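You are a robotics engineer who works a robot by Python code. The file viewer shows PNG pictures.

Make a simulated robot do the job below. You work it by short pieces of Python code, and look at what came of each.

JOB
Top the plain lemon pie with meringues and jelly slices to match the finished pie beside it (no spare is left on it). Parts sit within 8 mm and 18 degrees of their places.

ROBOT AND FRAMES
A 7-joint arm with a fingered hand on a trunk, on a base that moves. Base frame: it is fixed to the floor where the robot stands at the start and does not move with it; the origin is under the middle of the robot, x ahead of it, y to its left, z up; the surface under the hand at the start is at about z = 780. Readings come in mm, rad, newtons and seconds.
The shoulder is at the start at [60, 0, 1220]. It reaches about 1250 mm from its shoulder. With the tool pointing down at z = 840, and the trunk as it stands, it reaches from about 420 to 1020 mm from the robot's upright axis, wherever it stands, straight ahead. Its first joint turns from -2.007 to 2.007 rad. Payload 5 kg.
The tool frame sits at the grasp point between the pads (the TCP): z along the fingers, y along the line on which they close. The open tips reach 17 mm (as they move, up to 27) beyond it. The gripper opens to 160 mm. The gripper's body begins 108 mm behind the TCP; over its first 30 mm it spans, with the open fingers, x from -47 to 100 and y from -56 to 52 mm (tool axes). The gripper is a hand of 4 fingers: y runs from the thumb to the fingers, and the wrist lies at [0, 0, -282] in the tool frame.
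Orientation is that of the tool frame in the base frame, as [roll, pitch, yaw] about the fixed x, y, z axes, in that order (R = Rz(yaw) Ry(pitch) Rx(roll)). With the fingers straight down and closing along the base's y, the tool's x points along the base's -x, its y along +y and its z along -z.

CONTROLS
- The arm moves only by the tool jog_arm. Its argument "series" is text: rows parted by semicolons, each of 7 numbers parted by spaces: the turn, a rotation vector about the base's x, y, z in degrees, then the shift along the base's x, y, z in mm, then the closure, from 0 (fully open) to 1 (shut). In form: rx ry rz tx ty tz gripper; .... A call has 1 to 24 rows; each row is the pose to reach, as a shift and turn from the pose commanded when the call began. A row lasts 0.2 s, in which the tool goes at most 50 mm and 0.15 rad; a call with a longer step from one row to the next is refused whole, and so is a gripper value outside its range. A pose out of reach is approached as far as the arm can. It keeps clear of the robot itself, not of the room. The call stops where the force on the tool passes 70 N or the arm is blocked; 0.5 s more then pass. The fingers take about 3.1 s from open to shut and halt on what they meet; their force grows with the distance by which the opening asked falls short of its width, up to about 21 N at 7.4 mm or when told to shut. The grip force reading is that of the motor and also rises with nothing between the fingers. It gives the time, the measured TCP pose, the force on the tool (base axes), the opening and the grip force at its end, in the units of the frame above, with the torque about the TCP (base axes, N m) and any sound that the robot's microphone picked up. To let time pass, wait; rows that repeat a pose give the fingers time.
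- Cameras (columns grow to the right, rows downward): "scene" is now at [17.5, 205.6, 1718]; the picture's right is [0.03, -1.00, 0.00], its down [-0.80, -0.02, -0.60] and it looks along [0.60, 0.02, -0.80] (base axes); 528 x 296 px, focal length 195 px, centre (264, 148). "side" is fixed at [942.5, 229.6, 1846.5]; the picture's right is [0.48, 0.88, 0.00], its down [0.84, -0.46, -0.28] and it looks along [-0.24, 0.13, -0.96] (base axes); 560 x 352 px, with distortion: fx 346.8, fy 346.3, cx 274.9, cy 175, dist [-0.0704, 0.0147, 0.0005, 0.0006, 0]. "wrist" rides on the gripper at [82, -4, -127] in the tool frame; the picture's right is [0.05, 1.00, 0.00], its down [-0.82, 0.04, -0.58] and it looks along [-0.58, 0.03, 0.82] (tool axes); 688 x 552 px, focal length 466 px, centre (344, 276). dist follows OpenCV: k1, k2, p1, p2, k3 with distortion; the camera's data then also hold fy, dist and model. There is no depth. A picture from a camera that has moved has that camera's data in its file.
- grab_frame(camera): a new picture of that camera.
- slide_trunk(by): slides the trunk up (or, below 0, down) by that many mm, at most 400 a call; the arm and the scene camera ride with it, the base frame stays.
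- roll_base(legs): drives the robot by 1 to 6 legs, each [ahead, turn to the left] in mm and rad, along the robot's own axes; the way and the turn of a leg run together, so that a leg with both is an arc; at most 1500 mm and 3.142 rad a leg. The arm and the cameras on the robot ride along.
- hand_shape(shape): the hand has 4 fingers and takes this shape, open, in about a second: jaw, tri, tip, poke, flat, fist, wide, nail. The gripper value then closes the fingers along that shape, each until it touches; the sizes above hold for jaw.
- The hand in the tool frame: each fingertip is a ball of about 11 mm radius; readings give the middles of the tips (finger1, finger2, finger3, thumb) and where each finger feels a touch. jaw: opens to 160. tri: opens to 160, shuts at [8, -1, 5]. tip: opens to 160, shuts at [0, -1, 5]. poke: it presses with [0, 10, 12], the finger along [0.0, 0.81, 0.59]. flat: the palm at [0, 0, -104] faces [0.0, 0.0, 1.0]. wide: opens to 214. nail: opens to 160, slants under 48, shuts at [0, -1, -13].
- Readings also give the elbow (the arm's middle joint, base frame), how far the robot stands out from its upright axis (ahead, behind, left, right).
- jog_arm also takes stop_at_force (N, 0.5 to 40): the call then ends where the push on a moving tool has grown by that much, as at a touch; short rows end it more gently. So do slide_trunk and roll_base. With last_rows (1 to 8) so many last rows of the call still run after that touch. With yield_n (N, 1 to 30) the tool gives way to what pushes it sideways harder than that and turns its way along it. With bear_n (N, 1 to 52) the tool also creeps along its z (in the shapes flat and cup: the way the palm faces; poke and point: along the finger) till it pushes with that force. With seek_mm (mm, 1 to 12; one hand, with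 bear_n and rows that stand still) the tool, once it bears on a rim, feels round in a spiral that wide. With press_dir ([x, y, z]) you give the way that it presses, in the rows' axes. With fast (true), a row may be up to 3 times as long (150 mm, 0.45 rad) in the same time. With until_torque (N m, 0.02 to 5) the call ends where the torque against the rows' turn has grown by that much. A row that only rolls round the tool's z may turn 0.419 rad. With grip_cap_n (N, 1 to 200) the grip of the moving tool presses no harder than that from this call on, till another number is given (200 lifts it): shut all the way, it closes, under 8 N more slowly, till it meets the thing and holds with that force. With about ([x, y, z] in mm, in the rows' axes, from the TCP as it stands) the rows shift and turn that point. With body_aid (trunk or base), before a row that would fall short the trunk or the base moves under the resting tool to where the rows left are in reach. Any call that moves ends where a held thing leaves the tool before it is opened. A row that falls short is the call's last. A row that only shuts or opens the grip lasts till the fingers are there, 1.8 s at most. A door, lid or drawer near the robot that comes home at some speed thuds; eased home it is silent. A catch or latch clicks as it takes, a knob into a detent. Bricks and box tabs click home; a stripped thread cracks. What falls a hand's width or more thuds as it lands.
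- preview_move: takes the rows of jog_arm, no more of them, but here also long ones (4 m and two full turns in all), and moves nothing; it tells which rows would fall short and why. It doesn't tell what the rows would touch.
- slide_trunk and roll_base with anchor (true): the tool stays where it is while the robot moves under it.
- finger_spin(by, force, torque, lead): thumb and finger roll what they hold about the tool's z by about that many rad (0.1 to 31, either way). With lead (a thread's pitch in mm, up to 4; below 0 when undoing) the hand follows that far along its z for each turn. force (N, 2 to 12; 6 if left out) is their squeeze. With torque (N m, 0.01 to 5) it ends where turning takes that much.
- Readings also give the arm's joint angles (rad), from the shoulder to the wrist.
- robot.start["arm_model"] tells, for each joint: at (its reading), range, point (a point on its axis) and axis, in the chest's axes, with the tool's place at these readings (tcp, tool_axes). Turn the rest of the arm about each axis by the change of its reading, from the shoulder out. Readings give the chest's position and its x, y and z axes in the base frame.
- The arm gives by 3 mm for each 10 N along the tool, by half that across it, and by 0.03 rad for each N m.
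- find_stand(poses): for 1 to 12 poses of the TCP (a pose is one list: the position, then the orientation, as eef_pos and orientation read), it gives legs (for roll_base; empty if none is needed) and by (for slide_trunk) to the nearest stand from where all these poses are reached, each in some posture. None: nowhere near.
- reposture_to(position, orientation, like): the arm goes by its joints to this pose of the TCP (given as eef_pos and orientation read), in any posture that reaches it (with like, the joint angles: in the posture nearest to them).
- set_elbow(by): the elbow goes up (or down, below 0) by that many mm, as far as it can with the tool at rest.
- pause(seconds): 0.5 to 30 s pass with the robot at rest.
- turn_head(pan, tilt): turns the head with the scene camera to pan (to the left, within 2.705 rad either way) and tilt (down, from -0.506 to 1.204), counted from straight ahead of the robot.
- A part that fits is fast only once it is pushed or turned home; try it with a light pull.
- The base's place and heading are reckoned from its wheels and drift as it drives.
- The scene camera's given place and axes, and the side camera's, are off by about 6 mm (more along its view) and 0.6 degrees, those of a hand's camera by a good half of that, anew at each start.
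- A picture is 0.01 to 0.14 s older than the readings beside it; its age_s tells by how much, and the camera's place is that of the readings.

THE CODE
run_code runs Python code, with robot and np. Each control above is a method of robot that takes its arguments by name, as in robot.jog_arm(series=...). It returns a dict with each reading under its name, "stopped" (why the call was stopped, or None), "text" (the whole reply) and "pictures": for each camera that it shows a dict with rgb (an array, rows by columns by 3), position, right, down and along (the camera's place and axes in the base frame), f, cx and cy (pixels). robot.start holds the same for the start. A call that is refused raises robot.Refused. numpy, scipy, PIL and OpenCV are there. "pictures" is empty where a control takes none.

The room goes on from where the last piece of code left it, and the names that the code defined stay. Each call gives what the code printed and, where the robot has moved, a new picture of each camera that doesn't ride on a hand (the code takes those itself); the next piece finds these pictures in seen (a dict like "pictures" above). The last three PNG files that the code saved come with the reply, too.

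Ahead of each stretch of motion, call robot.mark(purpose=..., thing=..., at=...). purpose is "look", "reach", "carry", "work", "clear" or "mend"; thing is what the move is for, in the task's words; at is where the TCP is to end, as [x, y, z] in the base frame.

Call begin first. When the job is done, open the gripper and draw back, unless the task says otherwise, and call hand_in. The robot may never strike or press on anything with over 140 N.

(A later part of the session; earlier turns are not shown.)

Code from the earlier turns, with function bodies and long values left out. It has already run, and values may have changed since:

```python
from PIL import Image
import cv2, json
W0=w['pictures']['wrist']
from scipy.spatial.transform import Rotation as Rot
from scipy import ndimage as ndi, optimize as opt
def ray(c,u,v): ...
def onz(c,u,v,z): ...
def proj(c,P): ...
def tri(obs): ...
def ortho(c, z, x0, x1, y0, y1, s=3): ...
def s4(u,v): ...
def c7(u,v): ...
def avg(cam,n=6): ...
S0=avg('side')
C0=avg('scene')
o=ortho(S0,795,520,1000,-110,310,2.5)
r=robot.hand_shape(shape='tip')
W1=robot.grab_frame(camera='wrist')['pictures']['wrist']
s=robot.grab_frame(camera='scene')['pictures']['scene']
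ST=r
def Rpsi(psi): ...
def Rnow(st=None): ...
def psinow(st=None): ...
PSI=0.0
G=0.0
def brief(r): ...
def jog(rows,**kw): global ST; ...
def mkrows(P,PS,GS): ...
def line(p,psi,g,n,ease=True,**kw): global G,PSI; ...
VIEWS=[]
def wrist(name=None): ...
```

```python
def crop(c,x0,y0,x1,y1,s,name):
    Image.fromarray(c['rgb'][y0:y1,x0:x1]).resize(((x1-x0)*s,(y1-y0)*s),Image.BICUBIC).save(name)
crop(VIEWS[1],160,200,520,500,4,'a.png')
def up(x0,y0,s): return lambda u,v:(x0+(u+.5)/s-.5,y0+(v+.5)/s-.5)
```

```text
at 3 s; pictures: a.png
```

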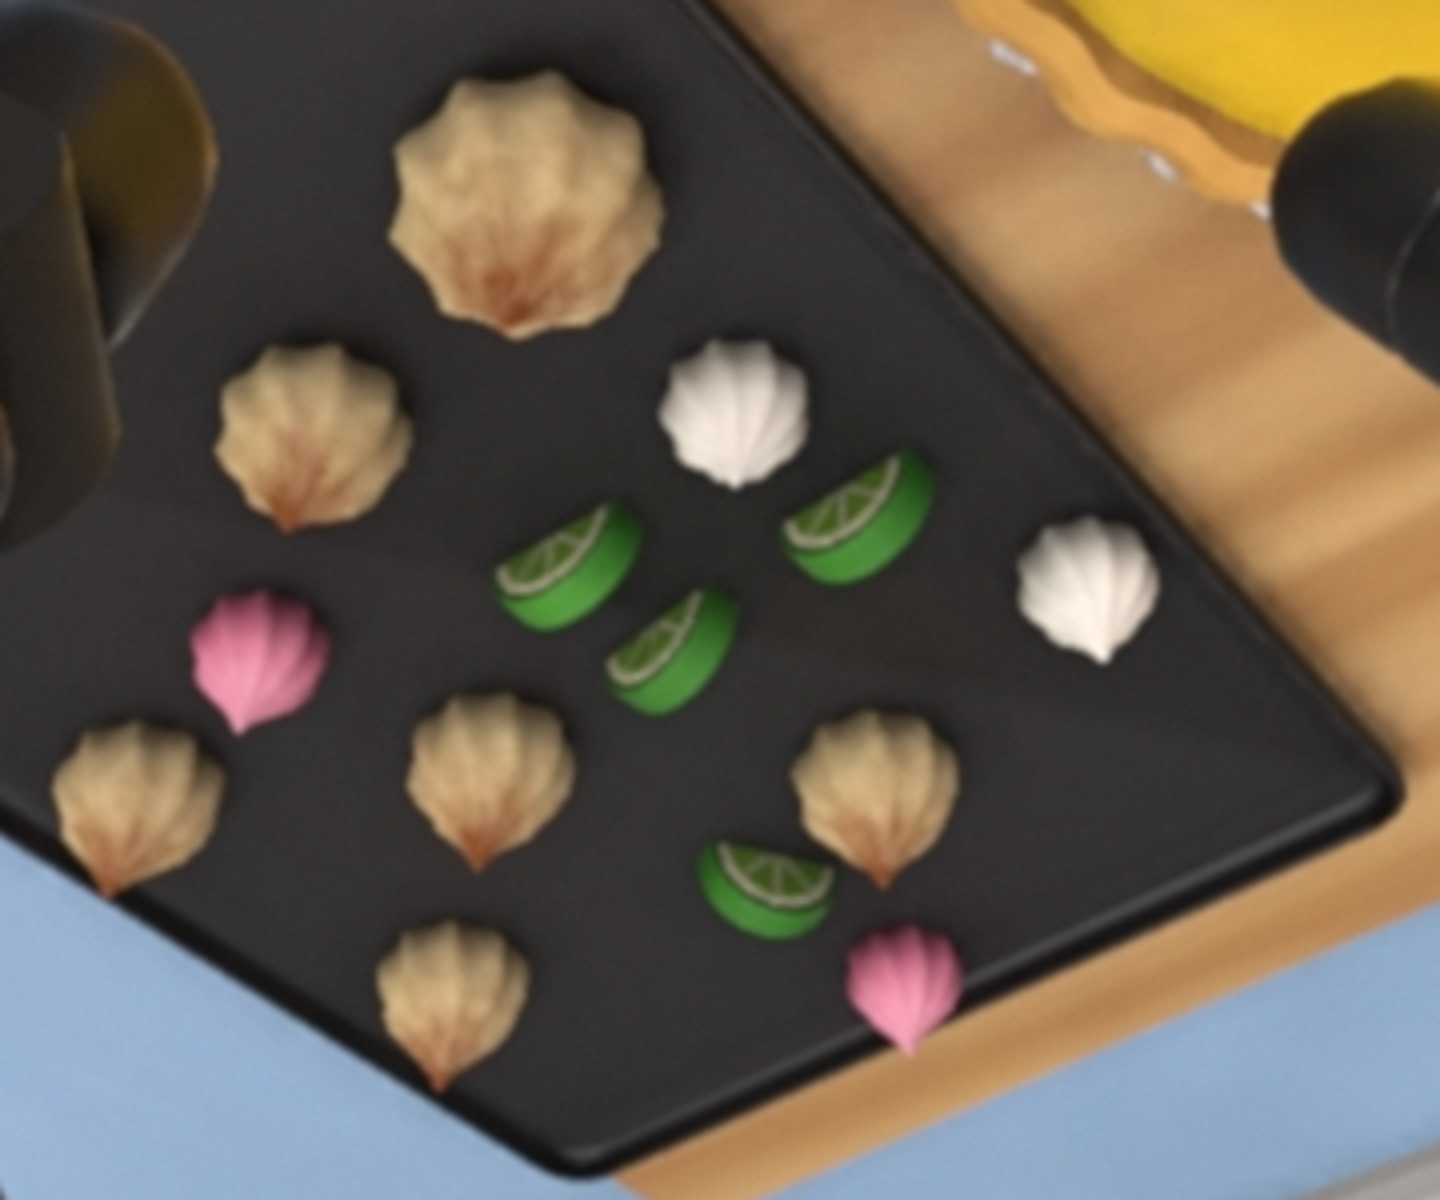

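```python
u0=up(0,100,4);u1=up(160,200,4)
cor={'Ltip':((483,706),(511,333)),'W3tip':((617,858),(736,488)),'W4tip':((839,1060),(1104,660)),'Mtip':((629,1164),(884,886)),'P4tip':((611,1297),(909,1052)),
'jel_a':((752,872),(899,456)),'jel_b':((655,897),(787,522)),'jel2a':((574,913),(701,591))}
for k,(a,b) in cor.items():
    print(k,tri([(W0,*u0(*a)),(VIEWS[1],*u1(*b))]))
# pie filling / rim
def yellowmask(c):
    hsv=cv2.cvtColor(c['rgb'],cv2.COLOR_RGB2HSV).astype(int)
    return (hsv[...,0]>=21)&(hsv[...,0]<=32)&(hsv[...,1]>110)&(hsv[...,2]>120)
for z in (800,805,810,815):
    out=[]
    for c in (VIEWS[0],VIEWS[1],S0):
        m=yellowmask(c); lab,n=ndi.label(m); uv=proj(c,[660,370,z]).round().astype(int); m=ndi.binary_fill_holes(lab==lab[uv[1],uv[0]])
        cn=max(cv2.findContours(m.astype(np.uint8),cv2.RETR_EXTERNAL,cv2.CHAIN_APPROX_NONE)[0],key=len)[:,0]
        cn=cn[(cn[:,0]>1)&(cn[:,1]>1)&(cn[:,0]<686)]
        P=np.array([onz(c,u,v,z)[:2] for u,v in cn])
        f=opt.least_squares(lambda p:np.linalg.norm(P-p[:2],axis=1)-p[2],[630,397,112],loss='cauchy',f_scale=0.7)
        out.append(f.x)
    print(z,out)
```

```text
Ltip (array([705.7 , 179.71, 823.49]), [array([0.5, 0.4]), array([-0.8, -0.3])])
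W3tip (array([767.21, 198.22, 810.47]), [array([0.2, 0.6]), array([-0.6, -0.6])])
W4tip (array([837.51, 254.2 , 818.44]), [array([-0.1,  0.6]), array([-0.2, -0.8])])
Mtip (array([871.5 , 189.41, 832.81]), [array([-0.5,  0.9]), array([ 0.1, -1.3])])
P4tip (array([945.24, 168.16, 826.03]), [array([-0.4,  0.5]), array([ 0.2, -0.6])])
jel_a (array([790.51, 226.79, 788.06]), [array([0.2, 0.8]), array([-0.7, -1. ])])
jel_b (array([793.03, 199.7 , 796.34]), [array([-0.1, -0.2]), array([0.2, 0.2])])
jel2a (array([808.08, 171.1 , 790.17]), [array([0.2, 0.9]), array([-0.7, -1. ])])
800 [array([654.36, 401.22, 118.85]), array([651.57, 409.45, 122.04]), array([627.09, 395.35, 111.66])]
805 [array([651.49, 401.16, 117.42]), array([649.67, 407.66, 120.02]), array([628.6 , 394.55, 111.12])]
810 [array([648.62, 401.1 , 115.99]), array([647.77, 405.86, 117.99]), array([630.1 , 393.76, 110.59])]
815 [array([645.75, 401.04, 114.56]), array([645.87, 404.07, 115.97]), array([631.61, 392.97, 110.06])]
at 3 s; pictures: none, as the robot has not moved
```

```python
robot.mark(purpose='reach',thing='large meringue',at=[700,182,806])
line([698,183,872],-45,0.58,6)
wrist('a.png');
```

```text
t 4.8 pos [696.4, 185.4, 872.7] ori [-3.141, -0.002, 2.352] F [-0.5, -0.6, 0.2] w 68.5 gf 0.0 stop None
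   tips [[29.5, 119.3, -11.2], [0.4, 41.9, 5.3], [-29.6, 120.0, -11.3], [-1.1, -49.0, 4.0]] q [-0.199, 0.82, 0.11, 1.796, -0.159, 0.536, -0.37] []
view 2
at 5 s; pictures: scene, side, a.png
```

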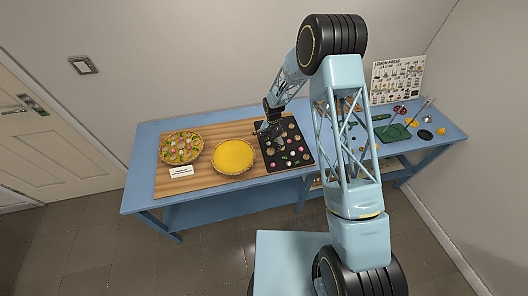

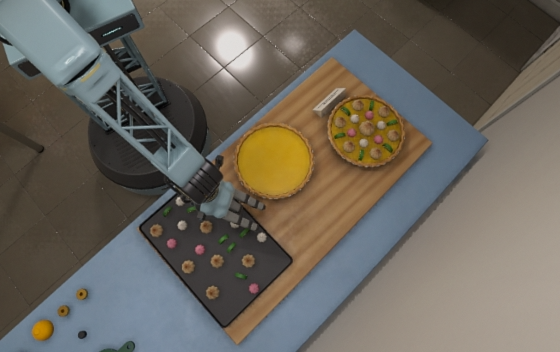

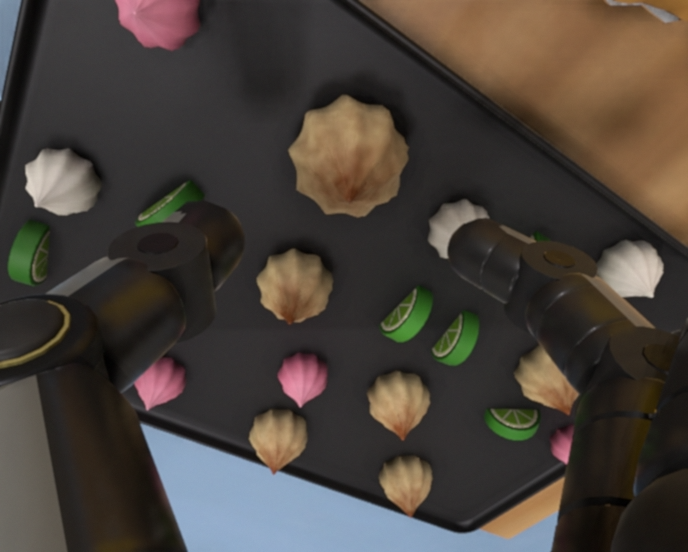

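```python
c=VIEWS[2]
def brighten(a,g=0.6): return (255*(a/255.)**g).astype(np.uint8)
im=cv2.resize(brighten(c['rgb'][80:540,0:688]),None,fx=2,fy=2,interpolation=cv2.INTER_CUBIC)
Image.fromarray(im).save('a.png')
crop(c,230,230,600,530,4,'b.png')
print(ST['text'])
r2=robot.grab_frame(camera='wrist'); print(r2.keys()); print(r2['pictures']['wrist']['position'],c['position'])
```

```text
time: 4.8
eef_pos: [696.4, 185.4, 872.7]
orientation: [-3.141, -0.002, 2.352]
ft_force: [-0.5, -0.6, 0.2]
ft_torque: [-0.01, -0.03, 0.01]
width: 68.5
grasp_force: 0.0
shape: tip
fingertips: [[29.5, 119.3, -11.2], [0.4, 41.9, 5.3], [-29.6, 120.0, -11.3], [-1.1, -49.0, 4.0]]
joint angles: [-0.199, 0.82, 0.11, 1.796, -0.159, 0.536, -0.37]
elbow: [443.0, 81.5, 1525.5]
joints allow a turn about the tool's z of: [4.363, -3.316]
trunk travel left (down, up): [-575.0, 415.0]
robot x, y, heading: [1.6, -1.6, -0.004]
stands out: [822.0, 310.0, 350.0, 350.0]
chest position: [-0.8, 0.4, 1220.1]
chest axes: [[1.0, 0.0001, 0.0001], [-0.0001, 1.0, -0.0001], [-0.0001, 0.0001, 1.0]]
head pan, tilt: [0.028, 0.929]
dict_keys(['stopped', 'text', 'taken', 'pictures'])
[635.8 239.7 999.4] [635.8 239.7 999.4]
at 5 s; pictures: a.png, b.png
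```

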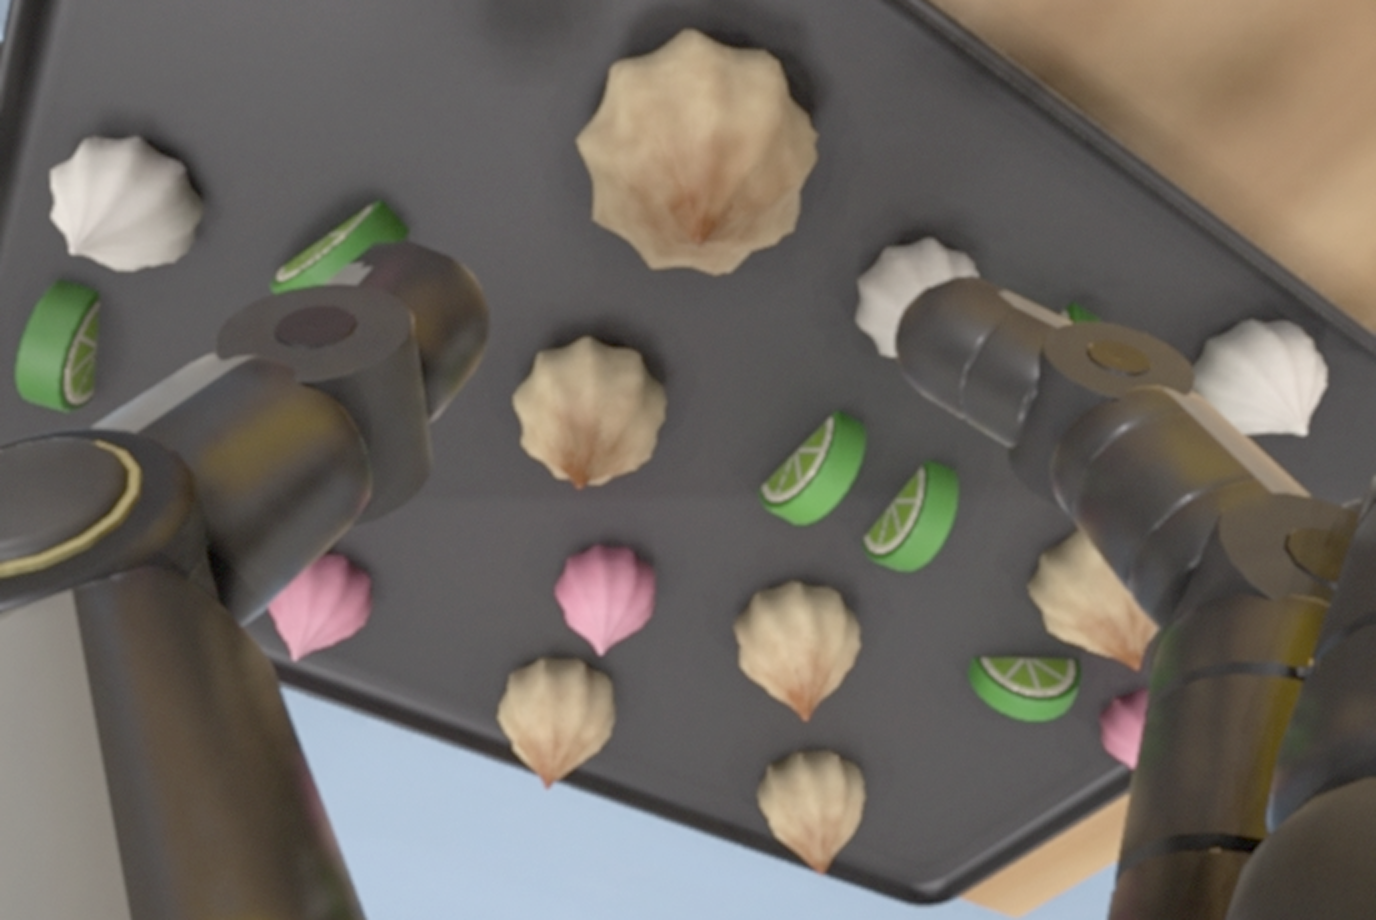

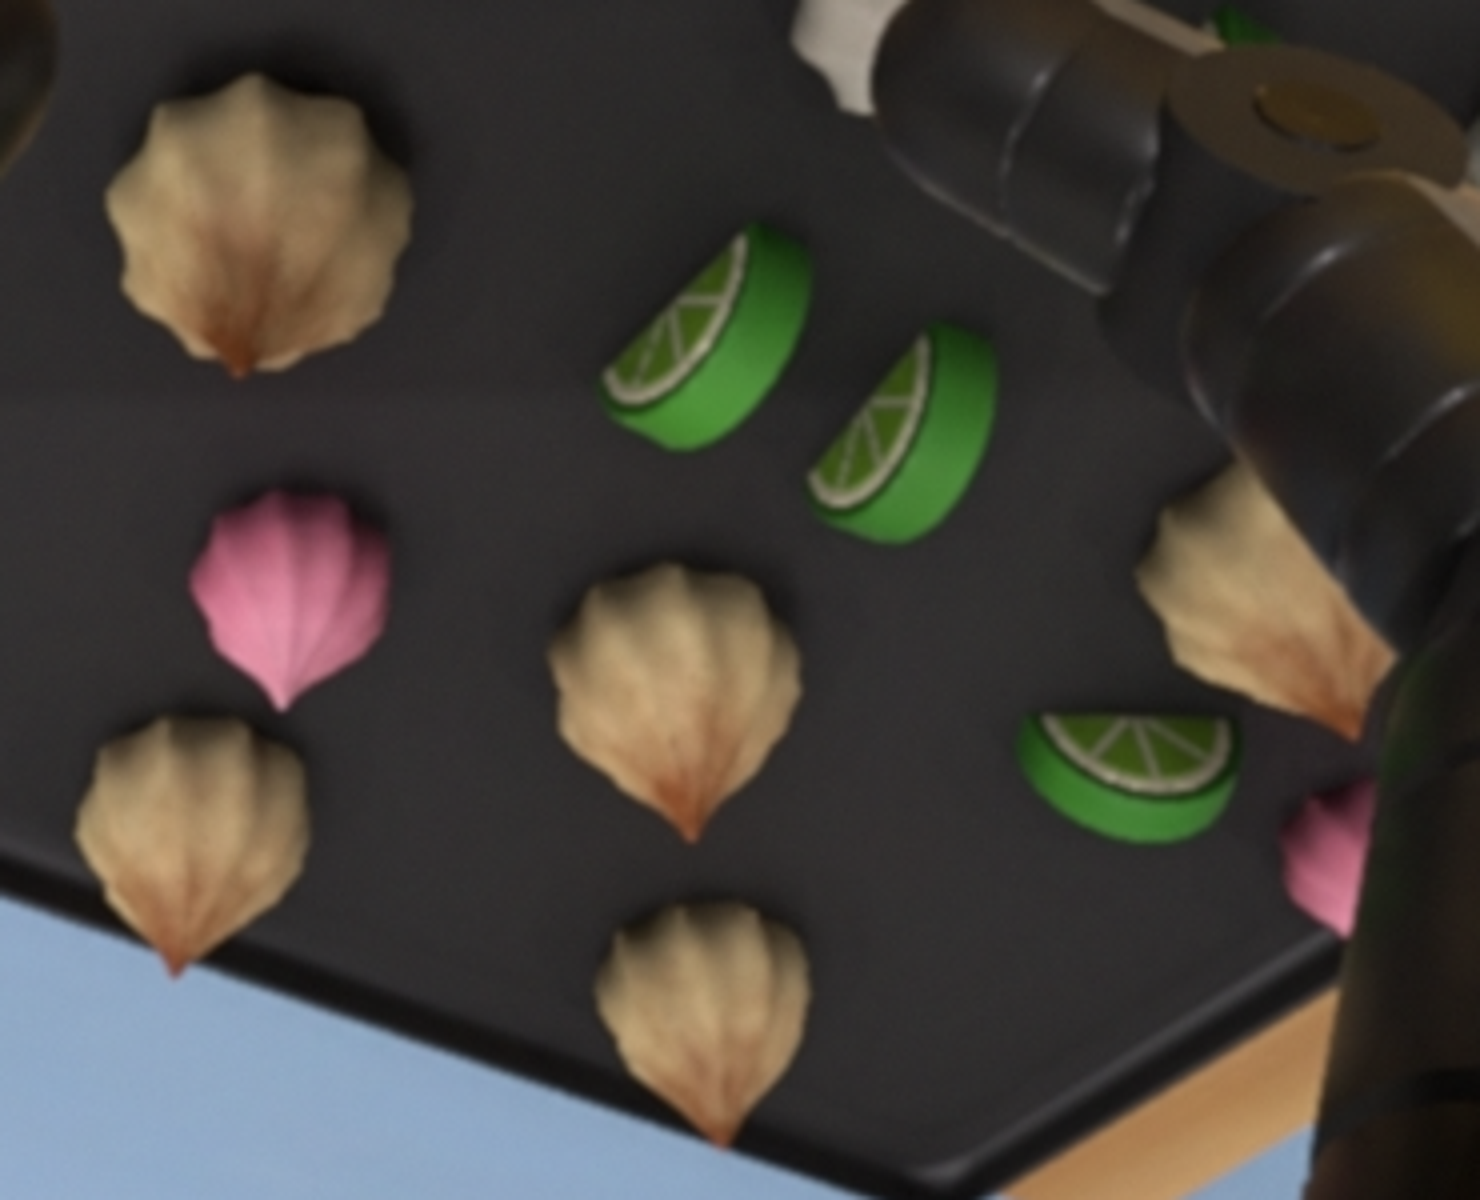

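```python
u2=up(230,230,4);u2b=up(0,80,2)
OBS=[] # view, name, (u,v)
for n,p in dict(L=(511,333),M5=(289,531),W3=(736,488),W4=(1104,660),P3=(240,733),M4=(109,896),M3=(478,870),M2=(440,1090),M1=(884,886),P4=(909,1052),
   J4a=(612,503),J4b=(495,572),J5a=(705,587),J5b=(605,660),J3a=(903,451),J3b=(782,524),J6a=(712,841),J6b=(838,868)).items(): OBS.append((1,n,u1(*p)))
for n,p in dict(M5=(239,376),P3=(282,710),M4=(175,977),M3=(692,841),M2=(720,1148),M1=(1355,738),J4a=(755,226),J4b=(599,380),J5a=(933,326),J5b=(805,476),J6a=(1033,713),J6b=(1240,718)).items(): OBS.append((2,n,u2(*p)))
for n,p in dict(L=(702,240),W4=(1305,434),P2=(294,659),W1=(74,255)).items(): OBS.append((2,n,u2b(*p)))
for n,p in dict(L=(483,706),W3=(617,858),W4=(839,1060),M1=(629,1164),P4=(611,1297),J3a=(757,869),J3b=(650,899)).items(): OBS.append((0,n,u0(*p)))
def corr(c,d):
    c=dict(c); R=c['R']; c['position']=c['position']+R@d[:3]
    Q=Rot.from_rotvec(R@np.radians(d[3:6])).as_matrix()
    for k in('right','down','along'): c[k]=Q@c[k]
    return c
def kind(n): return {'L':0,'M':1,'W':2,'P':2,'J':3}[n[0]]
FING=[(2,1,11,[u2b(*p) for p in [(897,340),(905,310),(905,370),(925,292)]]),(2,3,13,[u2b(*p) for p in [(488,320),(481,286),(457,260),(477,356)]])]
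def BA(usef=True):
    names=sorted({o[1] for o in OBS}); H0=np.array([830,825,815,788.])
    X0=[]
    for n in names:
        v,_,p=[o for o in OBS if o[1]==n][-1]; X0.append(onz(VIEWS[v],*p,H0[kind(n)])[:2])
    def res(x):
        d=x[:6];H=x[6:10];X=x[10:].reshape(-1,2);cs={v:corr(VIEWS[v],d) for v in {o[0] for o in OBS}}
        r=[d[:3]/2.5,d[3:]/0.25]
        for v,n,p in OBS: r.append((proj(cs[v],[*X[names.index(n)],H[kind(n)]])-p)/0.7)
        if usef:
            for v,i,rad,ps in FING:
                c=corr(VIEWS[v],d); P=c['tcp']+c['R']@c['tips'][i]
                for p in ps:
                    dd=ray(c,*p); r.append([(np.linalg.norm(np.cross(P-c['position'],dd))-rad)/1.5])
        return np.concatenate(r)
    f=opt.least_squares(res,np.r_[np.zeros(6),H0,np.ravel(X0)],loss='soft_l1')
    sd=np.sqrt(np.diag(np.linalg.inv(f.jac.T@f.jac)))
    print('d',f.x[:6],'sd',sd[:6],'H',f.x[6:10],sd[6:10],'rms',np.sqrt(np.mean(f.fun**2)))
    return f.x[:6],f.x[6:10],dict(zip(names,f.x[10:].reshape(-1,2))),f
D,H,X,f=BA(False);print(X)
D,H,X,f=BA(True);print(X);print(f.fun[-8:])
```

```text
d [ 0.12  2.02  0.2   0.37 -0.11 -0.63] sd [2.33 2.85 2.51 0.18 0.18 0.34] H [844.16 832.28 822.66 800.56] [4.04 3.36 3.33 5.18] rms 0.8337692742100442
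{'J3a': array([781.59, 234.18]), 'J3b': array([791.65, 202.77]), 'J4a': array([772.11, 171.61]), 'J4b': array([779.66, 138.95]), 'J5a': array([802.23, 179.82]), 'J5b': array([814.1 , 149.82]), 'J6a': array([882.23, 146.62]), 'J6b': array([905.07, 171.47]), 'L': array([694.62, 191.8 ]), 'M1': array([876.39, 192.68]), 'M2': array([907.82,  59.73]), 'M3': array([835.06, 109.28]), 'M4': array([809.78,  26.46]), 'M5': array([728.39, 123.75]), 'P2': array([724.95,   6.61]), 'P3': array([782.85,  75.84]), 'P4': array([954.02, 170.69]), 'W1': array([617.25,  83.11]), 'W3': array([760.08, 205.47]), 'W4': array([835.77, 259.32])}
d [-1.97 -2.27  1.06  0.28  0.12 -0.36] sd [1.61 0.9  1.83 0.15 0.13 0.24] H [844.94 831.31 822.15 801.29] [3.57 3.03 2.93 4.92] rms 0.8486436601593227
{'J3a': array([778.27, 229.82]), 'J3b': array([788.  , 198.79]), 'J4a': array([768.43, 167.99]), 'J4b': array([775.65, 135.69]), 'J5a': array([798.26, 175.97]), 'J5b': array([809.74, 146.29]), 'J6a': array([876.93, 142.87]), 'J6b': array([899.69, 167.31]), 'L': array([691.83, 188.26]), 'M1': array([873.52, 187.85]), 'M2': array([903.34,  55.76]), 'M3': array([831.68, 105.07]), 'M4': array([805.86,  23.06]), 'M5': array([725.73, 119.8 ]), 'P2': array([721.24,   4.3 ]), 'P3': array([779.19,  72.45]), 'P4': array([949.51, 165.93]), 'W1': array([614.72,  80.25]), 'W3': array([757.74, 201.06]), 'W4': array([833.26, 254.49])}
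[-0.42 -0.33 -0.54 -0.6  -0.    0.33  0.19 -0.49]
at 5 s; pictures: none, as the robot has not moved
```

```python
SP=dict(P4=(382,137),J6=(424,262),M1=(326,331),M2=(660,255),M3=(531,440),M4=(740,504),M5=(493,708),M6=(842,863),L=(324,793),W4=(158,437),W3=(288,628),W2=(650,805),W1=(585,985),P1=(358,1015),P2=(778,718),P3=(609,575),J1=(708,962),J2=(528,884),J3=(259,531),J4=(419,564),J5=(395,480))
SUV={k:proj(S0,[1000-v[1]/2.5,310-v[0]/2.5,795]) for k,v in SP.items()}
S0['R']=np.eye(3)
def BA(usef=True,zt=None):
    names=sorted({o[1] for o in OBS}); H0=np.array([840,830,820,796.]); vs=sorted({o[0] for o in OBS})
    X0=[]
    for n in names:
        v,_,p=[o for o in OBS if o[1]==n][-1]; X0.append(onz(VIEWS[v],*p,H0[kind(n)])[:2])
    nv=len(vs)
    def res(x):
        d=x[:6];H=x[6:10];ds=x[10:16];dv=x[16:16+6*nv].reshape(-1,6);X=x[16+6*nv:].reshape(-1,2);cs={v:corr(VIEWS[v],d+dv[i]) for i,v in enumerate(vs)}
        r=[d[:3]/2.5,d[3:]/0.25,ds[:3]/5,ds[3:]/0.45,(dv/[.3,.3,.3,.06,.06,.06]).ravel()]
        if zt: r.append([(H[3]-zt)/0.5])
        s=corr(S0,ds)
        for n in names:
            if n in SUV: r.append((proj(s,[*X[names.index(n)],H[3]+8])-SUV[n])/0.25)
        for v,n,p in OBS: r.append((proj(cs[v],[*X[names.index(n)],H[kind(n)]])-p)/0.7)
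        if usef:
            for v,i,rad,ps in FING:
                c=corr(VIEWS[v],d); P=c['tcp']+c['R']@c['tips'][i]
                for p in ps:
                    dd=ray(c,*p); r.append([(np.linalg.norm(np.cross(P-c['position'],dd))-rad)/1.5])
        return np.concatenate(r)
    f=opt.least_squares(res,np.r_[np.zeros(6),H0,np.zeros(6+6*nv),np.ravel(X0)],loss='soft_l1')
    sd=np.sqrt(np.diag(np.linalg.inv(f.jac.T@f.jac)))
    print('d',f.x[:6],'sd',sd[:6],'H',f.x[6:10],sd[6:10],'ds',f.x[10:16],'rms',np.sqrt(np.mean(f.fun**2)))
    return f.x[:6],f.x[6:10],f.x[10:16],dict(zip(names,f.x[16+6*nv:].reshape(-1,2))),f
D,H,DS,X,f=BA(True);print(X)
Sc=corr(S0,DS)
print({k:onz(Sc,*v,H[3]+8)[:2] for k,v in SUV.items()})
c=corr(VIEWS[2],D)
ring=[(692,30),(772,58),(817,148),(795,225),(720,275),(655,268),(594,220),(578,146),(612,62)]
for z in (798,803,808):
    P=np.array([onz(c,*u2b(*p),z)[:2] for p in ring]); ff=opt.least_squares(lambda p:np.linalg.norm(P-p[:2],axis=1)-p[2],[690,187,25]); print(z,ff.x,ff.fun)
```

```text
d [-0.06 -2.83  0.72 -0.02 -0.31  0.04] sd [1.33 0.89 1.66 0.15 0.15 0.19] H [848.79 835.68 827.96 804.01] [2.57 2.22 2.18 3.76] ds [ 0.34  2.57 -1.05  0.2  -0.1  -0.17] rms 0.5299499274101784
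{'J3a': array([778.18, 229.85]), 'J3b': array([787.77, 198.24]), 'J4a': array([767.51, 167.92]), 'J4b': array([774.56, 135.72]), 'J5a': array([797.52, 175.63]), 'J5b': array([808.86, 145.85]), 'J6a': array([876.65, 141.71]), 'J6b': array([899.85, 165.93]), 'L': array([690.12, 189.22]), 'M1': array([870.98, 187.11]), 'M2': array([900.35,  55.73]), 'M3': array([828.25, 106.08]), 'M4': array([802.37,  24.9 ]), 'M5': array([723.1 , 121.84]), 'P2': array([717.77,   9.73]), 'P3': array([774.81,  75.72]), 'P4': array([946.85, 164.88]), 'W1': array([614.21,  85.67]), 'W3': array([754.41, 202.27]), 'W4': array([829.49, 253.32])}
{'P4': array([947.09, 164.72]), 'J6': array([897.92, 148.38]), 'M1': array([870.91, 186.98]), 'M2': array([900.4 ,  55.67]), 'M3': array([827.87, 106.57]), 'M4': array([802.53,  24.59]), 'M5': array([722.66, 121.85]), 'M6': array([661.52, -14.94]), 'L': array([689.43, 188.34]), 'W4': array([829.44, 253.15]), 'W3': array([754.26, 202.28]), 'W2': array([684.44,  60.33]), 'W1': array([613.85,  86.08]), 'P1': array([602.24, 175.26]), 'P2': array([718.48,   9.97]), 'P3': array([774.78,  76.12]), 'J1': array([622.78,  37.78]), 'J2': array([653.53, 108.33]), 'J3': array([792.4 , 213.56]), 'J4': array([779.28, 150.73]), 'J5': array([812.3 , 160.05])}
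798 [693.99 185.11  28.01] [ 0.82 -0.01 -0.94 -0.29  1.03  0.33 -0.31 -1.27  0.64]
803 [692.5  186.42  27.31] [ 0.8  -0.01 -0.92 -0.28  1.    0.32 -0.3  -1.24  0.63]
808 [691.   187.73  26.61] [ 0.78 -0.01 -0.89 -0.28  0.98  0.31 -0.29 -1.21  0.61]
at 5 s; pictures: none, as the robot has not moved
```

```python
line([691.6,189.3,832],-45,0.58,3)
wrist('a.png')
```

```text
t 6.0 pos [692.0, 187.7, 831.7] ori [-3.138, 0.001, 2.361] F [-0.1, -0.5, 0.5] w 67.6 gf 0.1 stop None
   tips [[30.1, 124.4, -14.7], [0.1, 43.5, 6.1], [-30.3, 124.0, -15.6], [0.0, -46.9, 3.9]] q [-0.215, 0.883, 0.098, 1.792, -0.169, 0.475, -0.361] []
view 3
at 6 s; pictures: scene, side, a.png
```

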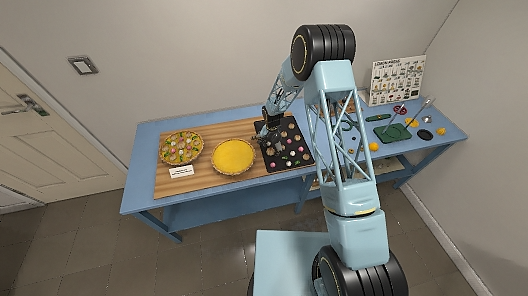

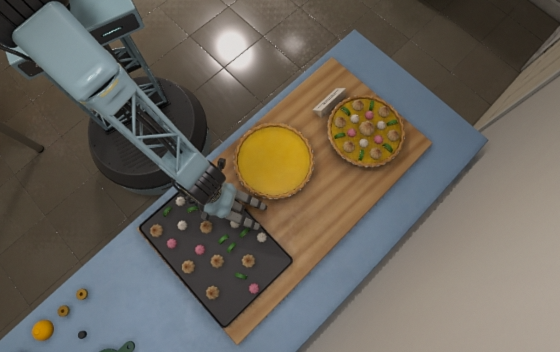

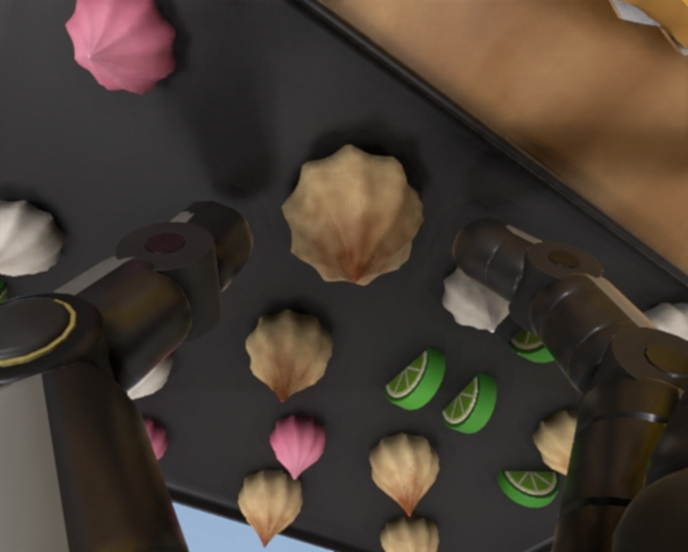

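```python
line([691.6,188.6,810],-45,0.58,8,ease=False,stop_at_force=2)
print(ST['text'])
wrist('a.png')
```

```text
t 7.8 pos [692.1, 187.7, 815.7] ori [3.141, 0.001, 2.354] F [-0.7, 0.8, 1.6] w 67.7 gf 0.1 stop stopped in row 7: the force on the tool changed by as much as was asked; the commanded pose now lies on the row's line, as far along as the tool got
   tips [[30.1, 124.4, -14.7], [0.1, 43.5, 6.1], [-30.3, 124.0, -15.6], [0.1, -45.6, 4.1]] q [-0.218, 0.908, 0.093, 1.785, -0.169, 0.456, -0.354] [('touch', [None, [1.4, 44.9, 18.4], None, None])]
time: 7.8
eef_pos: [692.1, 187.7, 815.7]
orientation: [3.141, 0.001, 2.354]
ft_force: [-0.7, 0.8, 1.6]
ft_torque: [0.08, -0.07, -0.01]
width: 67.7
grasp_force: 0.1
shape: tip
fingertips: [[30.1, 124.4, -14.7], [0.1, 43.5, 6.1], [-30.3, 124.0, -15.6], [0.1, -45.6, 4.1]]
touch: [-, [1.4, 44.9, 18.4], -, -]
joint angles: [-0.218, 0.908, 0.093, 1.785, -0.169, 0.456, -0.354]
elbow: [467.7, 96.7, 1493.0]
joints allow a turn about the tool's z of: [4.363, -3.316]
trunk travel left (down, up): [-575.0, 415.0]
robot x, y, heading: [1.6, -1.6, -0.004]
stands out: [820.0, 310.0, 350.0, 350.0]
chest position: [-0.5, 0.4, 1220.0]
chest axes: [[1.0, 0.0, -0.0001], [0.0, 1.0, -0.0001], [0.0001, 0.0001, 1.0]]
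head pan, tilt: [0.028, 0.929]
stopped in row 7: the force on the tool changed by as much as was asked; the commanded pose now lies on the row's line, as far along as the tool got
view 4
at 8 s; pictures: scene, side, a.png
```

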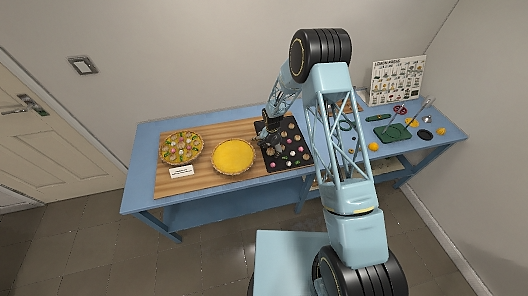

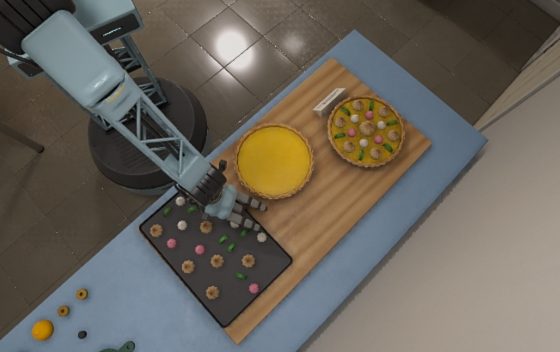

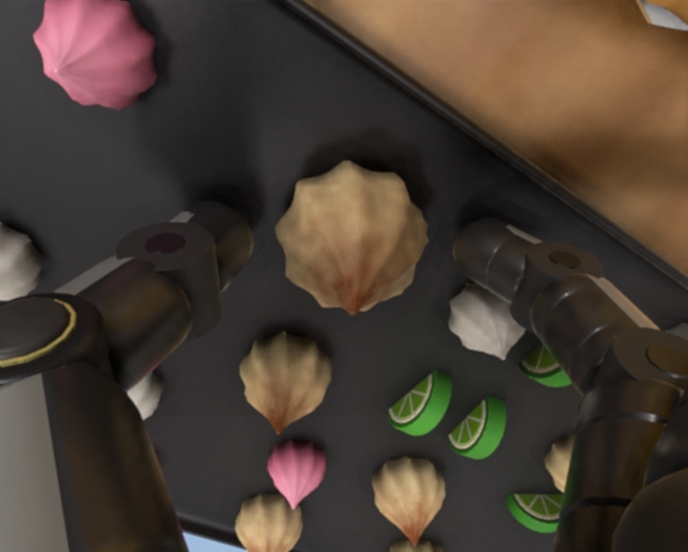

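```python
ZT=797.3
crop(VIEWS[4],220,140,570,552,3,'a.png')
crop(VIEWS[3],220,140,570,552,3,'b.png')
```

```text
at 8 s; pictures: a.png, b.png
```

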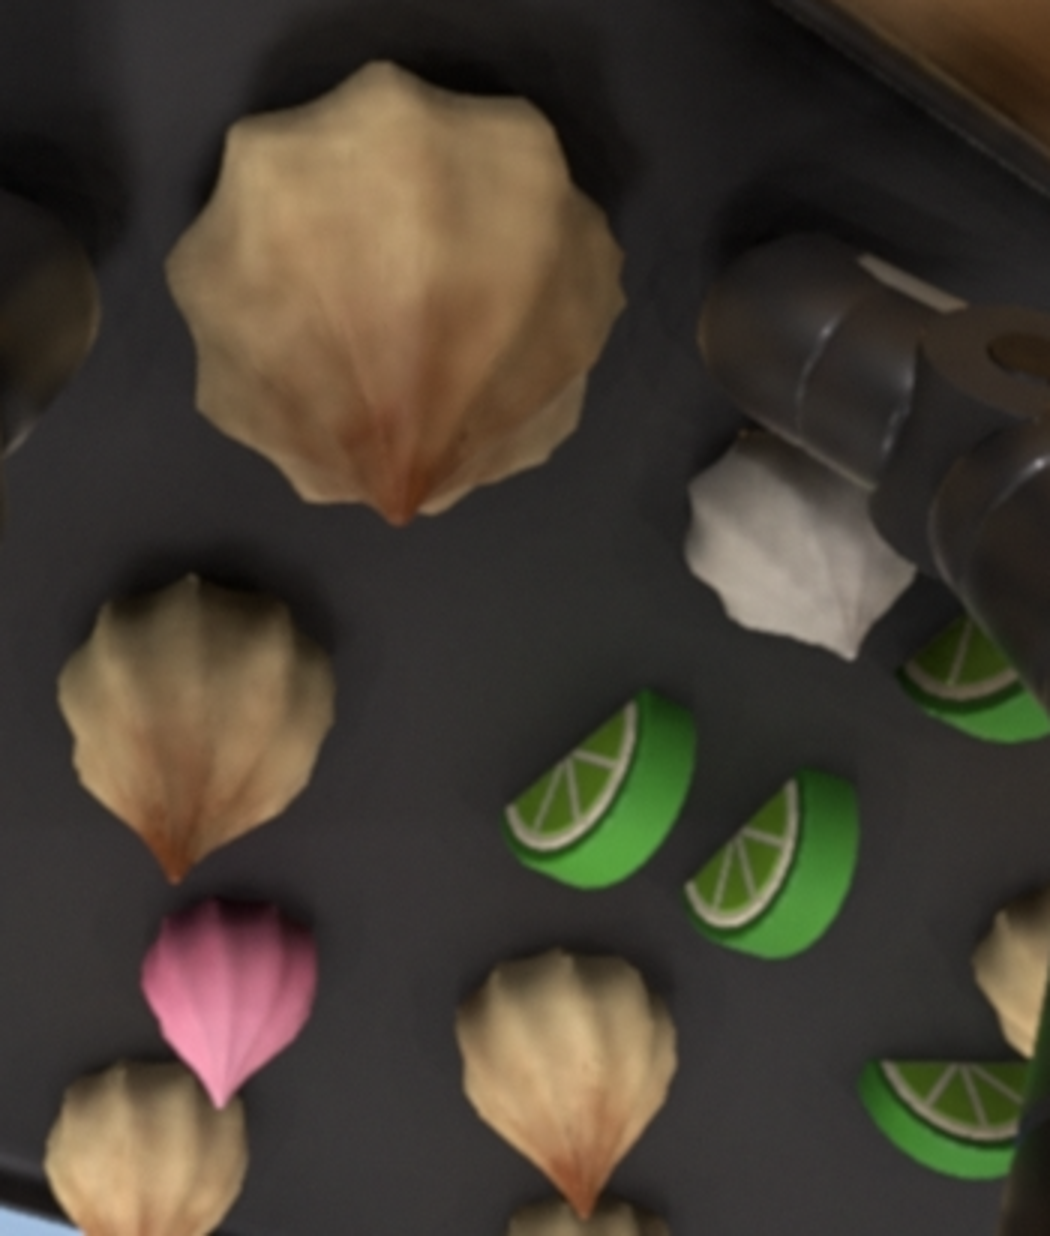

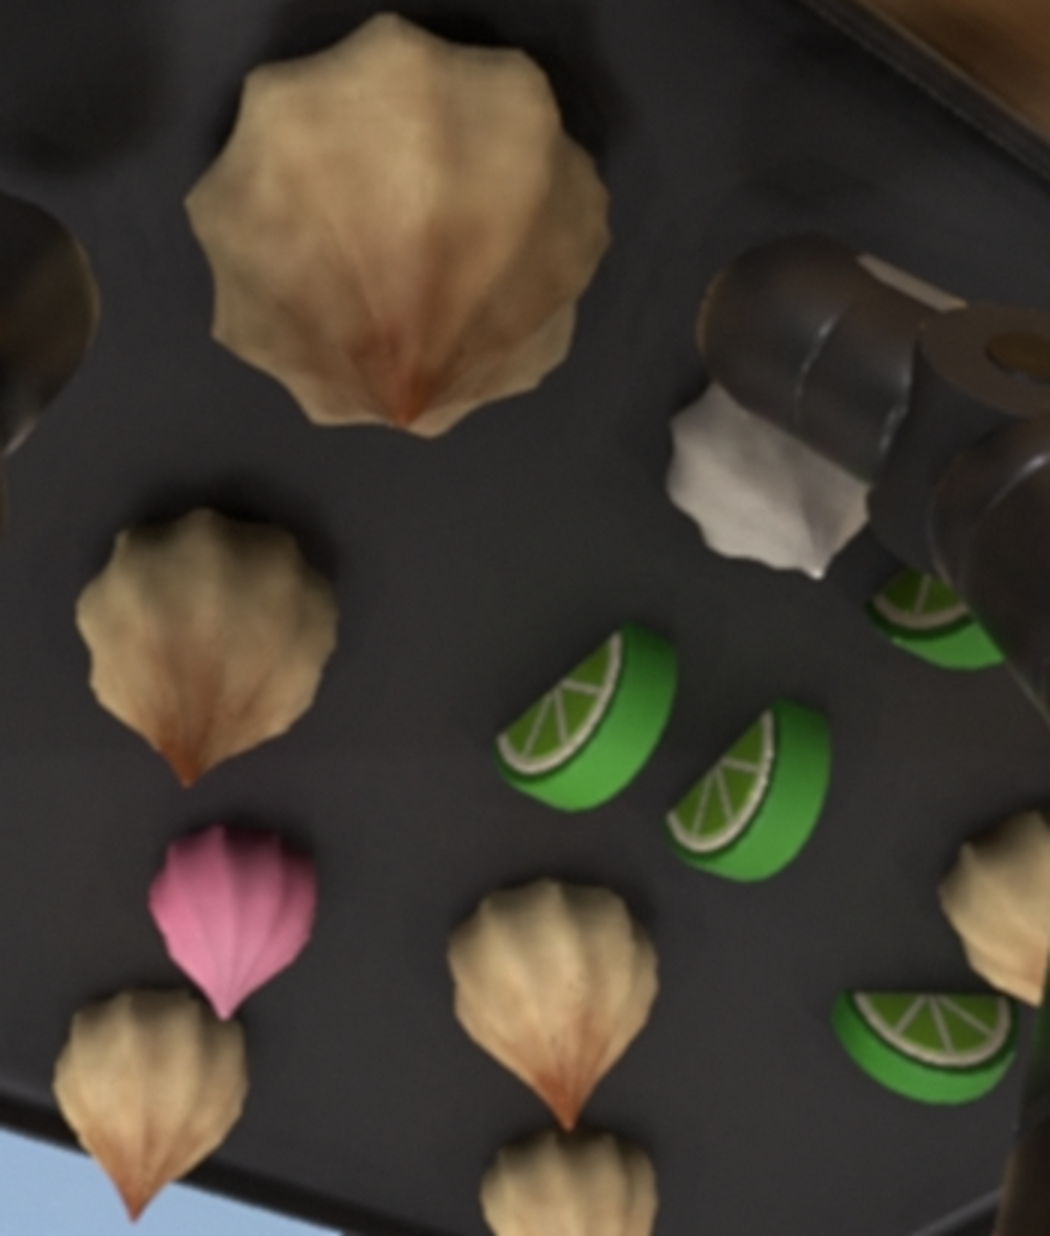

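```python
u4=up(220,140,3)
for n,p in dict(L=(401,523),M5=(175,882),P3=(220,1106),M3=(584,1216),W3=(851,658),J4a=(646,690),J4b=(503,814),J5a=(802,771),J5b=(682,890),J6a=(873,1060)).items(): OBS.append((4,n,u4(*p)))
for n,p in dict(L=(403,427),M5=(187,786),P3=(225,1018),M3=(569,1129),M4=(133,1220),W3=(817,576),J4a=(629,622),J4b=(493,744),J5a=(779,700),J5b=(663,819),J6a=(845,991),J6b=(1016,996)).items(): OBS.append((3,n,u4(*p)))
FING=FING[:2]+[(4,1,11,[u4(*p) for p in [(698,330),(712,285),(715,380),(750,250)]]),(4,3,13,[u4(*p) for p in [(99,310),(88,255),(55,215),(75,385)]])]
D,H,DS,X,f=BA(True)
D,H,DS,X,f=BA(True,ZT);print(X); print(f.fun[-16:])
Sc=corr(S0,DS)
POS={k:onz(Sc,*v,ZT+8)[:2] for k,v in SUV.items()};print(POS)
# ring of the large one from views 2,4
r4=[(381,60),(528,98),(625,285),(560,452),(435,515),(305,500),(197,407),(166,268),(230,125)]
for z in (802,806,810):
  for v,pp in ((2,[u2b(*p) for p in ring]),(4,[u4(*p) for p in r4])):
    c=corr(VIEWS[v],D)
    P=np.array([onz(c,*p,z)[:2] for p in pp]); ff=opt.least_squares(lambda p:np.linalg.norm(P-p[:2],axis=1)-p[2],[690,187,25]); print(z,v,ff.x,ff.fun)
```

```text
d [-0.71 -2.5   1.56  0.02 -0.29  0.14] sd [1.18 0.68 1.52 0.13 0.13 0.19] H [847.96 834.42 826.54 799.13] [2.06 1.91 1.9  2.32] ds [ 0.4   2.08 -3.39  0.19 -0.15 -0.21] rms 0.59841675348234
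d [-1.24 -2.34  2.4   0.05 -0.28  0.16] sd [0.99 0.63 1.11 0.12 0.13 0.2 ] H [846.74 833.16 825.29 797.38] [1.36 1.05 1.05 0.5 ] ds [ 0.7   2.05 -3.21  0.17 -0.19 -0.22] rms 0.5990966329256068
{'J3a': array([782.78, 227.69]), 'J3b': array([792.5 , 195.55]), 'J4a': array([771.2 , 165.77]), 'J4b': array([778.83, 132.22]), 'J5a': array([802.11, 173.38]), 'J5b': array([814.2 , 142.23]), 'J6a': array([882.66, 138.31]), 'J6b': array([906.62, 163.  ]), 'L': array([690.8 , 188.03]), 'M1': array([872.41, 185.85]), 'M2': array([901.78,  53.93]), 'M3': array([829.65, 104.5 ]), 'M4': array([803.32,  23.19]), 'M5': array([724.26, 120.34]), 'P2': array([718.6 ,   7.73]), 'P3': array([775.86,  74.15]), 'P4': array([948.58, 163.39]), 'W1': array([614.64,  84.14]), 'W3': array([755.45, 201.31]), 'W4': array([831.03, 252.33])}
[-0.1  -0.11 -0.2  -0.51 -0.06  0.46  0.48 -0.76 -0.5  -0.32 -0.94 -0.15 -0.49 -0.1   0.11 -0.4 ]
{'P4': array([948.91, 163.31]), 'J6': array([899.51, 146.93]), 'M1': array([872.42, 185.73]), 'M2': array([901.93,  53.8 ]), 'M3': array([829.13, 105.01]), 'M4': array([803.61,  22.69]), 'M5': array([723.51, 120.45]), 'M6': array([662.02, -16.86]), 'L': array([690.21, 187.24]), 'W4': array([830.82, 252.21]), 'W3': array([755.31, 201.19]), 'W2': array([685.09,  58.71]), 'W1': array([614.26,  84.64]), 'P1': array([602.7 , 174.19]), 'P2': array([719.22,   8.1 ]), 'P3': array([775.79,  74.47]), 'J1': array([623.18,  36.12]), 'J2': array([654.11, 106.94]), 'J3': array([793.6 , 212.48]), 'J4': array([780.38, 149.4 ]), 'J5': array([813.54, 158.73])}
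802 2 [693.07 185.88  27.2 ] [ 0.79  0.   -0.91 -0.29  0.99  0.32 -0.29 -1.24  0.62]
802 4 [694.48 184.91  29.13] [ 1.78  0.78 -2.67 -0.24  1.85  1.21 -1.34 -1.98  0.61]
806 2 [691.88 186.94  26.65] [ 0.77  0.   -0.89 -0.28  0.97  0.32 -0.28 -1.21  0.6 ]
806 4 [692.61 186.51  28.29] [ 1.73  0.76 -2.6  -0.23  1.79  1.17 -1.3  -1.93  0.6 ]
810 2 [690.69 187.99  26.09] [ 0.76  0.   -0.87 -0.28  0.95  0.31 -0.28 -1.18  0.59]
810 4 [690.74 188.12  27.45] [ 1.68  0.74 -2.52 -0.23  1.74  1.14 -1.26 -1.87  0.58]
at 8 s; pictures: none, as the robot has not moved
```

```python
rows=[[0,0,0,0,0.5,1.3,0.6],[0,0,0,0,0.5,1.3,1.0]]
jog(rows,grip_cap_n=3); G=1.0
print(ST['text'])
wrist('a.png')
```

```text
t 9.7 pos [691.1, 188.9, 818.3] ori [3.141, 0.001, 2.354] F [-0.4, 0.4, 0.1] w 44.6 gf 3.1 stop None
   tips [[30.3, 115.0, -5.2], [0.4, 32.2, 7.3], [-30.4, 115.0, -5.6], [-0.2, -35.5, 3.9]] q [-0.218, 0.904, 0.094, 1.785, -0.169, 0.459, -0.354] [('touch', [None, [0.4, 23.3, 6.2], None, [2.7, -24.9, 3.8]])]
time: 9.7
eef_pos: [691.1, 188.9, 818.3]
orientation: [3.141, 0.001, 2.354]
ft_force: [-0.4, 0.4, 0.1]
ft_torque: [-0.01, -0.02, -0.03]
width: 44.6
grasp_force: 3.1
shape: tip
fingertips: [[30.3, 115.0, -5.2], [0.4, 32.2, 7.3], [-30.4, 115.0, -5.6], [-0.2, -35.5, 3.9]]
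touch: [-, [0.4, 23.3, 6.2], -, [2.7, -24.9, 3.8]]
joint angles: [-0.218, 0.904, 0.094, 1.785, -0.169, 0.459, -0.354]
elbow: [463.9, 94.2, 1496.0]
joints allow a turn about the tool's z of: [4.363, -3.316]
trunk travel left (down, up): [-575.0, 415.0]
robot x, y, heading: [1.6, -1.6, -0.004]
stands out: [812.0, 310.0, 350.0, 350.0]
chest position: [-0.5, 0.4, 1220.0]
chest axes: [[1.0, 0.0, -0.0001], [0.0, 1.0, -0.0002], [0.0001, 0.0002, 1.0]]
head pan, tilt: [0.028, 0.929]
view 5
at 10 s; pictures: scene, side, a.png
```

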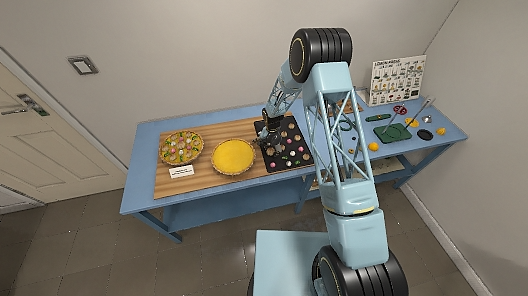

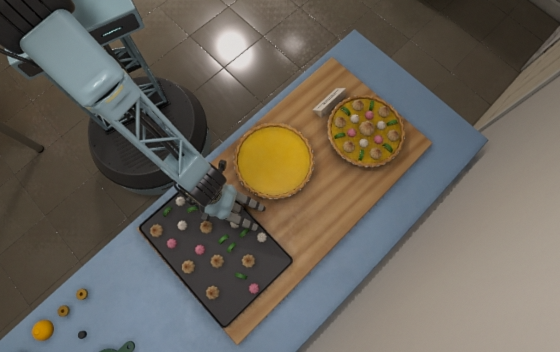

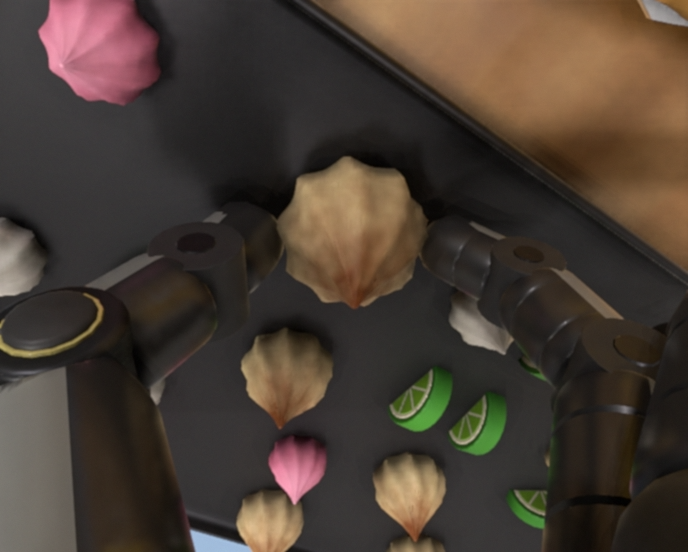

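```python
def fillpts(c,z,seed=(650,380)):
    m=yellowmask(c); lab,n=ndi.label(m)
    sz=ndi.sum(m,lab,range(1,n+1)); 
    uv=proj(c,[*seed,z]).round().astype(int)
    l=lab[uv[1],uv[0]] if lab[uv[1],uv[0]]>0 else 1+np.argmax(sz)
    m=ndi.binary_fill_holes(lab==l)
    cn=max(cv2.findContours(m.astype(np.uint8),cv2.RETR_EXTERNAL,cv2.CHAIN_APPROX_NONE)[0],key=len)[:,0]
    cn=cn[(cn[:,0]>1)&(cn[:,1]>1)&(cn[:,0]<686)&(cn[:,1]<550)]
    return np.array([onz(c,u,v,z)[:2] for u,v in cn])
def circ(P,p0,fs=0.7):
    return opt.least_squares(lambda p:np.linalg.norm(P-p[:2],axis=1)-p[2],p0,loss='cauchy',f_scale=fs).x
for z in (815,820,825,830,835):
    print(z,[circ(fillpts(c,z),[640,400,112]) for c in (corr(VIEWS[0],D),corr(VIEWS[1],D),Sc)])
```

```text
815 [array([648.39, 397.62, 114.31]), array([646.63, 399.49, 115.16]), array([637.45, 398.73, 109.64])]
820 [array([645.49, 397.57, 112.87]), array([644.7 , 397.71, 113.13]), array([638.93, 397.91, 109.11])]
825 [array([642.59, 397.53, 111.44]), array([642.77, 395.94, 111.1 ]), array([640.42, 397.1 , 108.58])]
830 [array([639.68, 397.48, 110.  ]), array([640.84, 394.16, 109.08]), array([641.91, 396.29, 108.04])]
835 [array([636.78, 397.43, 108.57]), array([638.91, 392.39, 107.05]), array([643.4 , 395.48, 107.51])]
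at 10 s; pictures: none, as the robot has not moved
```

```python
def path(p0,p1,psi0,psi1,lift,zc,drop,v0=9,v1=12,vmax=46,acc=14,wmax=8.0):
    p0=np.array(p0,float);p1=np.array(p1,float)
    a=p0+[0,0,lift]; b=p1+[0,0,drop]
    t=np.linspace(0,1,300)[:,None]
    c1=np.array([a[0],a[1],max(zc,a[2])]); c2=np.array([b[0],b[1],max(zc,b[2])])
    B=(1-t)**3*a+3*t*(1-t)**2*c1+3*t*t*(1-t)*c2+t**3*b
    sm=(3*t*t-2*t**3)[:,0]
    P=np.vstack([np.linspace(p0,a,40)[:-1],B,np.linspace(b,p1,40)[1:]])
    A=np.r_[np.full(39,psi0),psi0+(psi1-psi0)*sm,np.full(39,psi1)]
    ds=np.linalg.norm(np.diff(P,axis=0),axis=1); da=np.abs(np.diff(A))
    ds=np.maximum(ds,da*vmax/wmax)+1e-9
    s=np.r_[0,np.cumsum(ds)]; sm_=(s[1:]+s[:-1])/2
    v=np.minimum(vmax,np.minimum(np.sqrt(v0**2*.5+2*acc*sm_),np.sqrt(v1**2*.5+2*acc*(s[-1]-sm_))))
    T=np.r_[0,np.cumsum(ds/v)]; n=int(np.ceil(T[-1])); tt=np.arange(1,n+1)*T[-1]/n
    return np.stack([np.interp(tt,T,P[:,i]) for i in range(3)],1),np.interp(tt,T,A)
def travel(p1,psi,g=None,lift=25,zc=905,drop=0,gfrom=0.25,**kw):
    global PSI,G
    P,A=path(ST['eef_pos'],p1,PSI,psi,lift,zc,drop)
    n=len(P); g=G if g is None else g
    GS=G+(g-G)*np.clip((np.arange(1,n+1)/n-gfrom)/(0.8-gfrom),0,1)
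    PSI=psi;G=g
    while len(P):
        k=len(P) if len(P)<=24 else len(P)//2
        r=jog(mkrows(P[:k],A[:k],GS[:k]),**kw); P,A,GS=P[k:],A[k:],GS[k:]
        if r['stopped']: break
    print('rows',n)
robot.mark(purpose='carry',thing='large meringue',at=[643,398,846])
travel([643,398,872],-45,lift=30,zc=905)
wrist('a.png')
```

```text
t 12.0 pos [644.2, 398.2, 871.0] ori [3.138, -0.002, 2.36] F [-0.4, -0.1, -0.1] w 44.7 gf 2.9 stop None
   tips [[30.4, 110.4, -3.0], [0.4, 32.2, 7.3], [-30.2, 110.9, -2.7], [-0.2, -35.5, 3.9]] q [-0.525, 0.873, 0.099, 1.67, -0.129, 0.602, -0.093] [('touch', [None, [1.5, 24.2, 5.9], None, [1.9, -25.0, 3.7]])]
rows 9
view 6
at 12 s; pictures: scene, side, a.png
```

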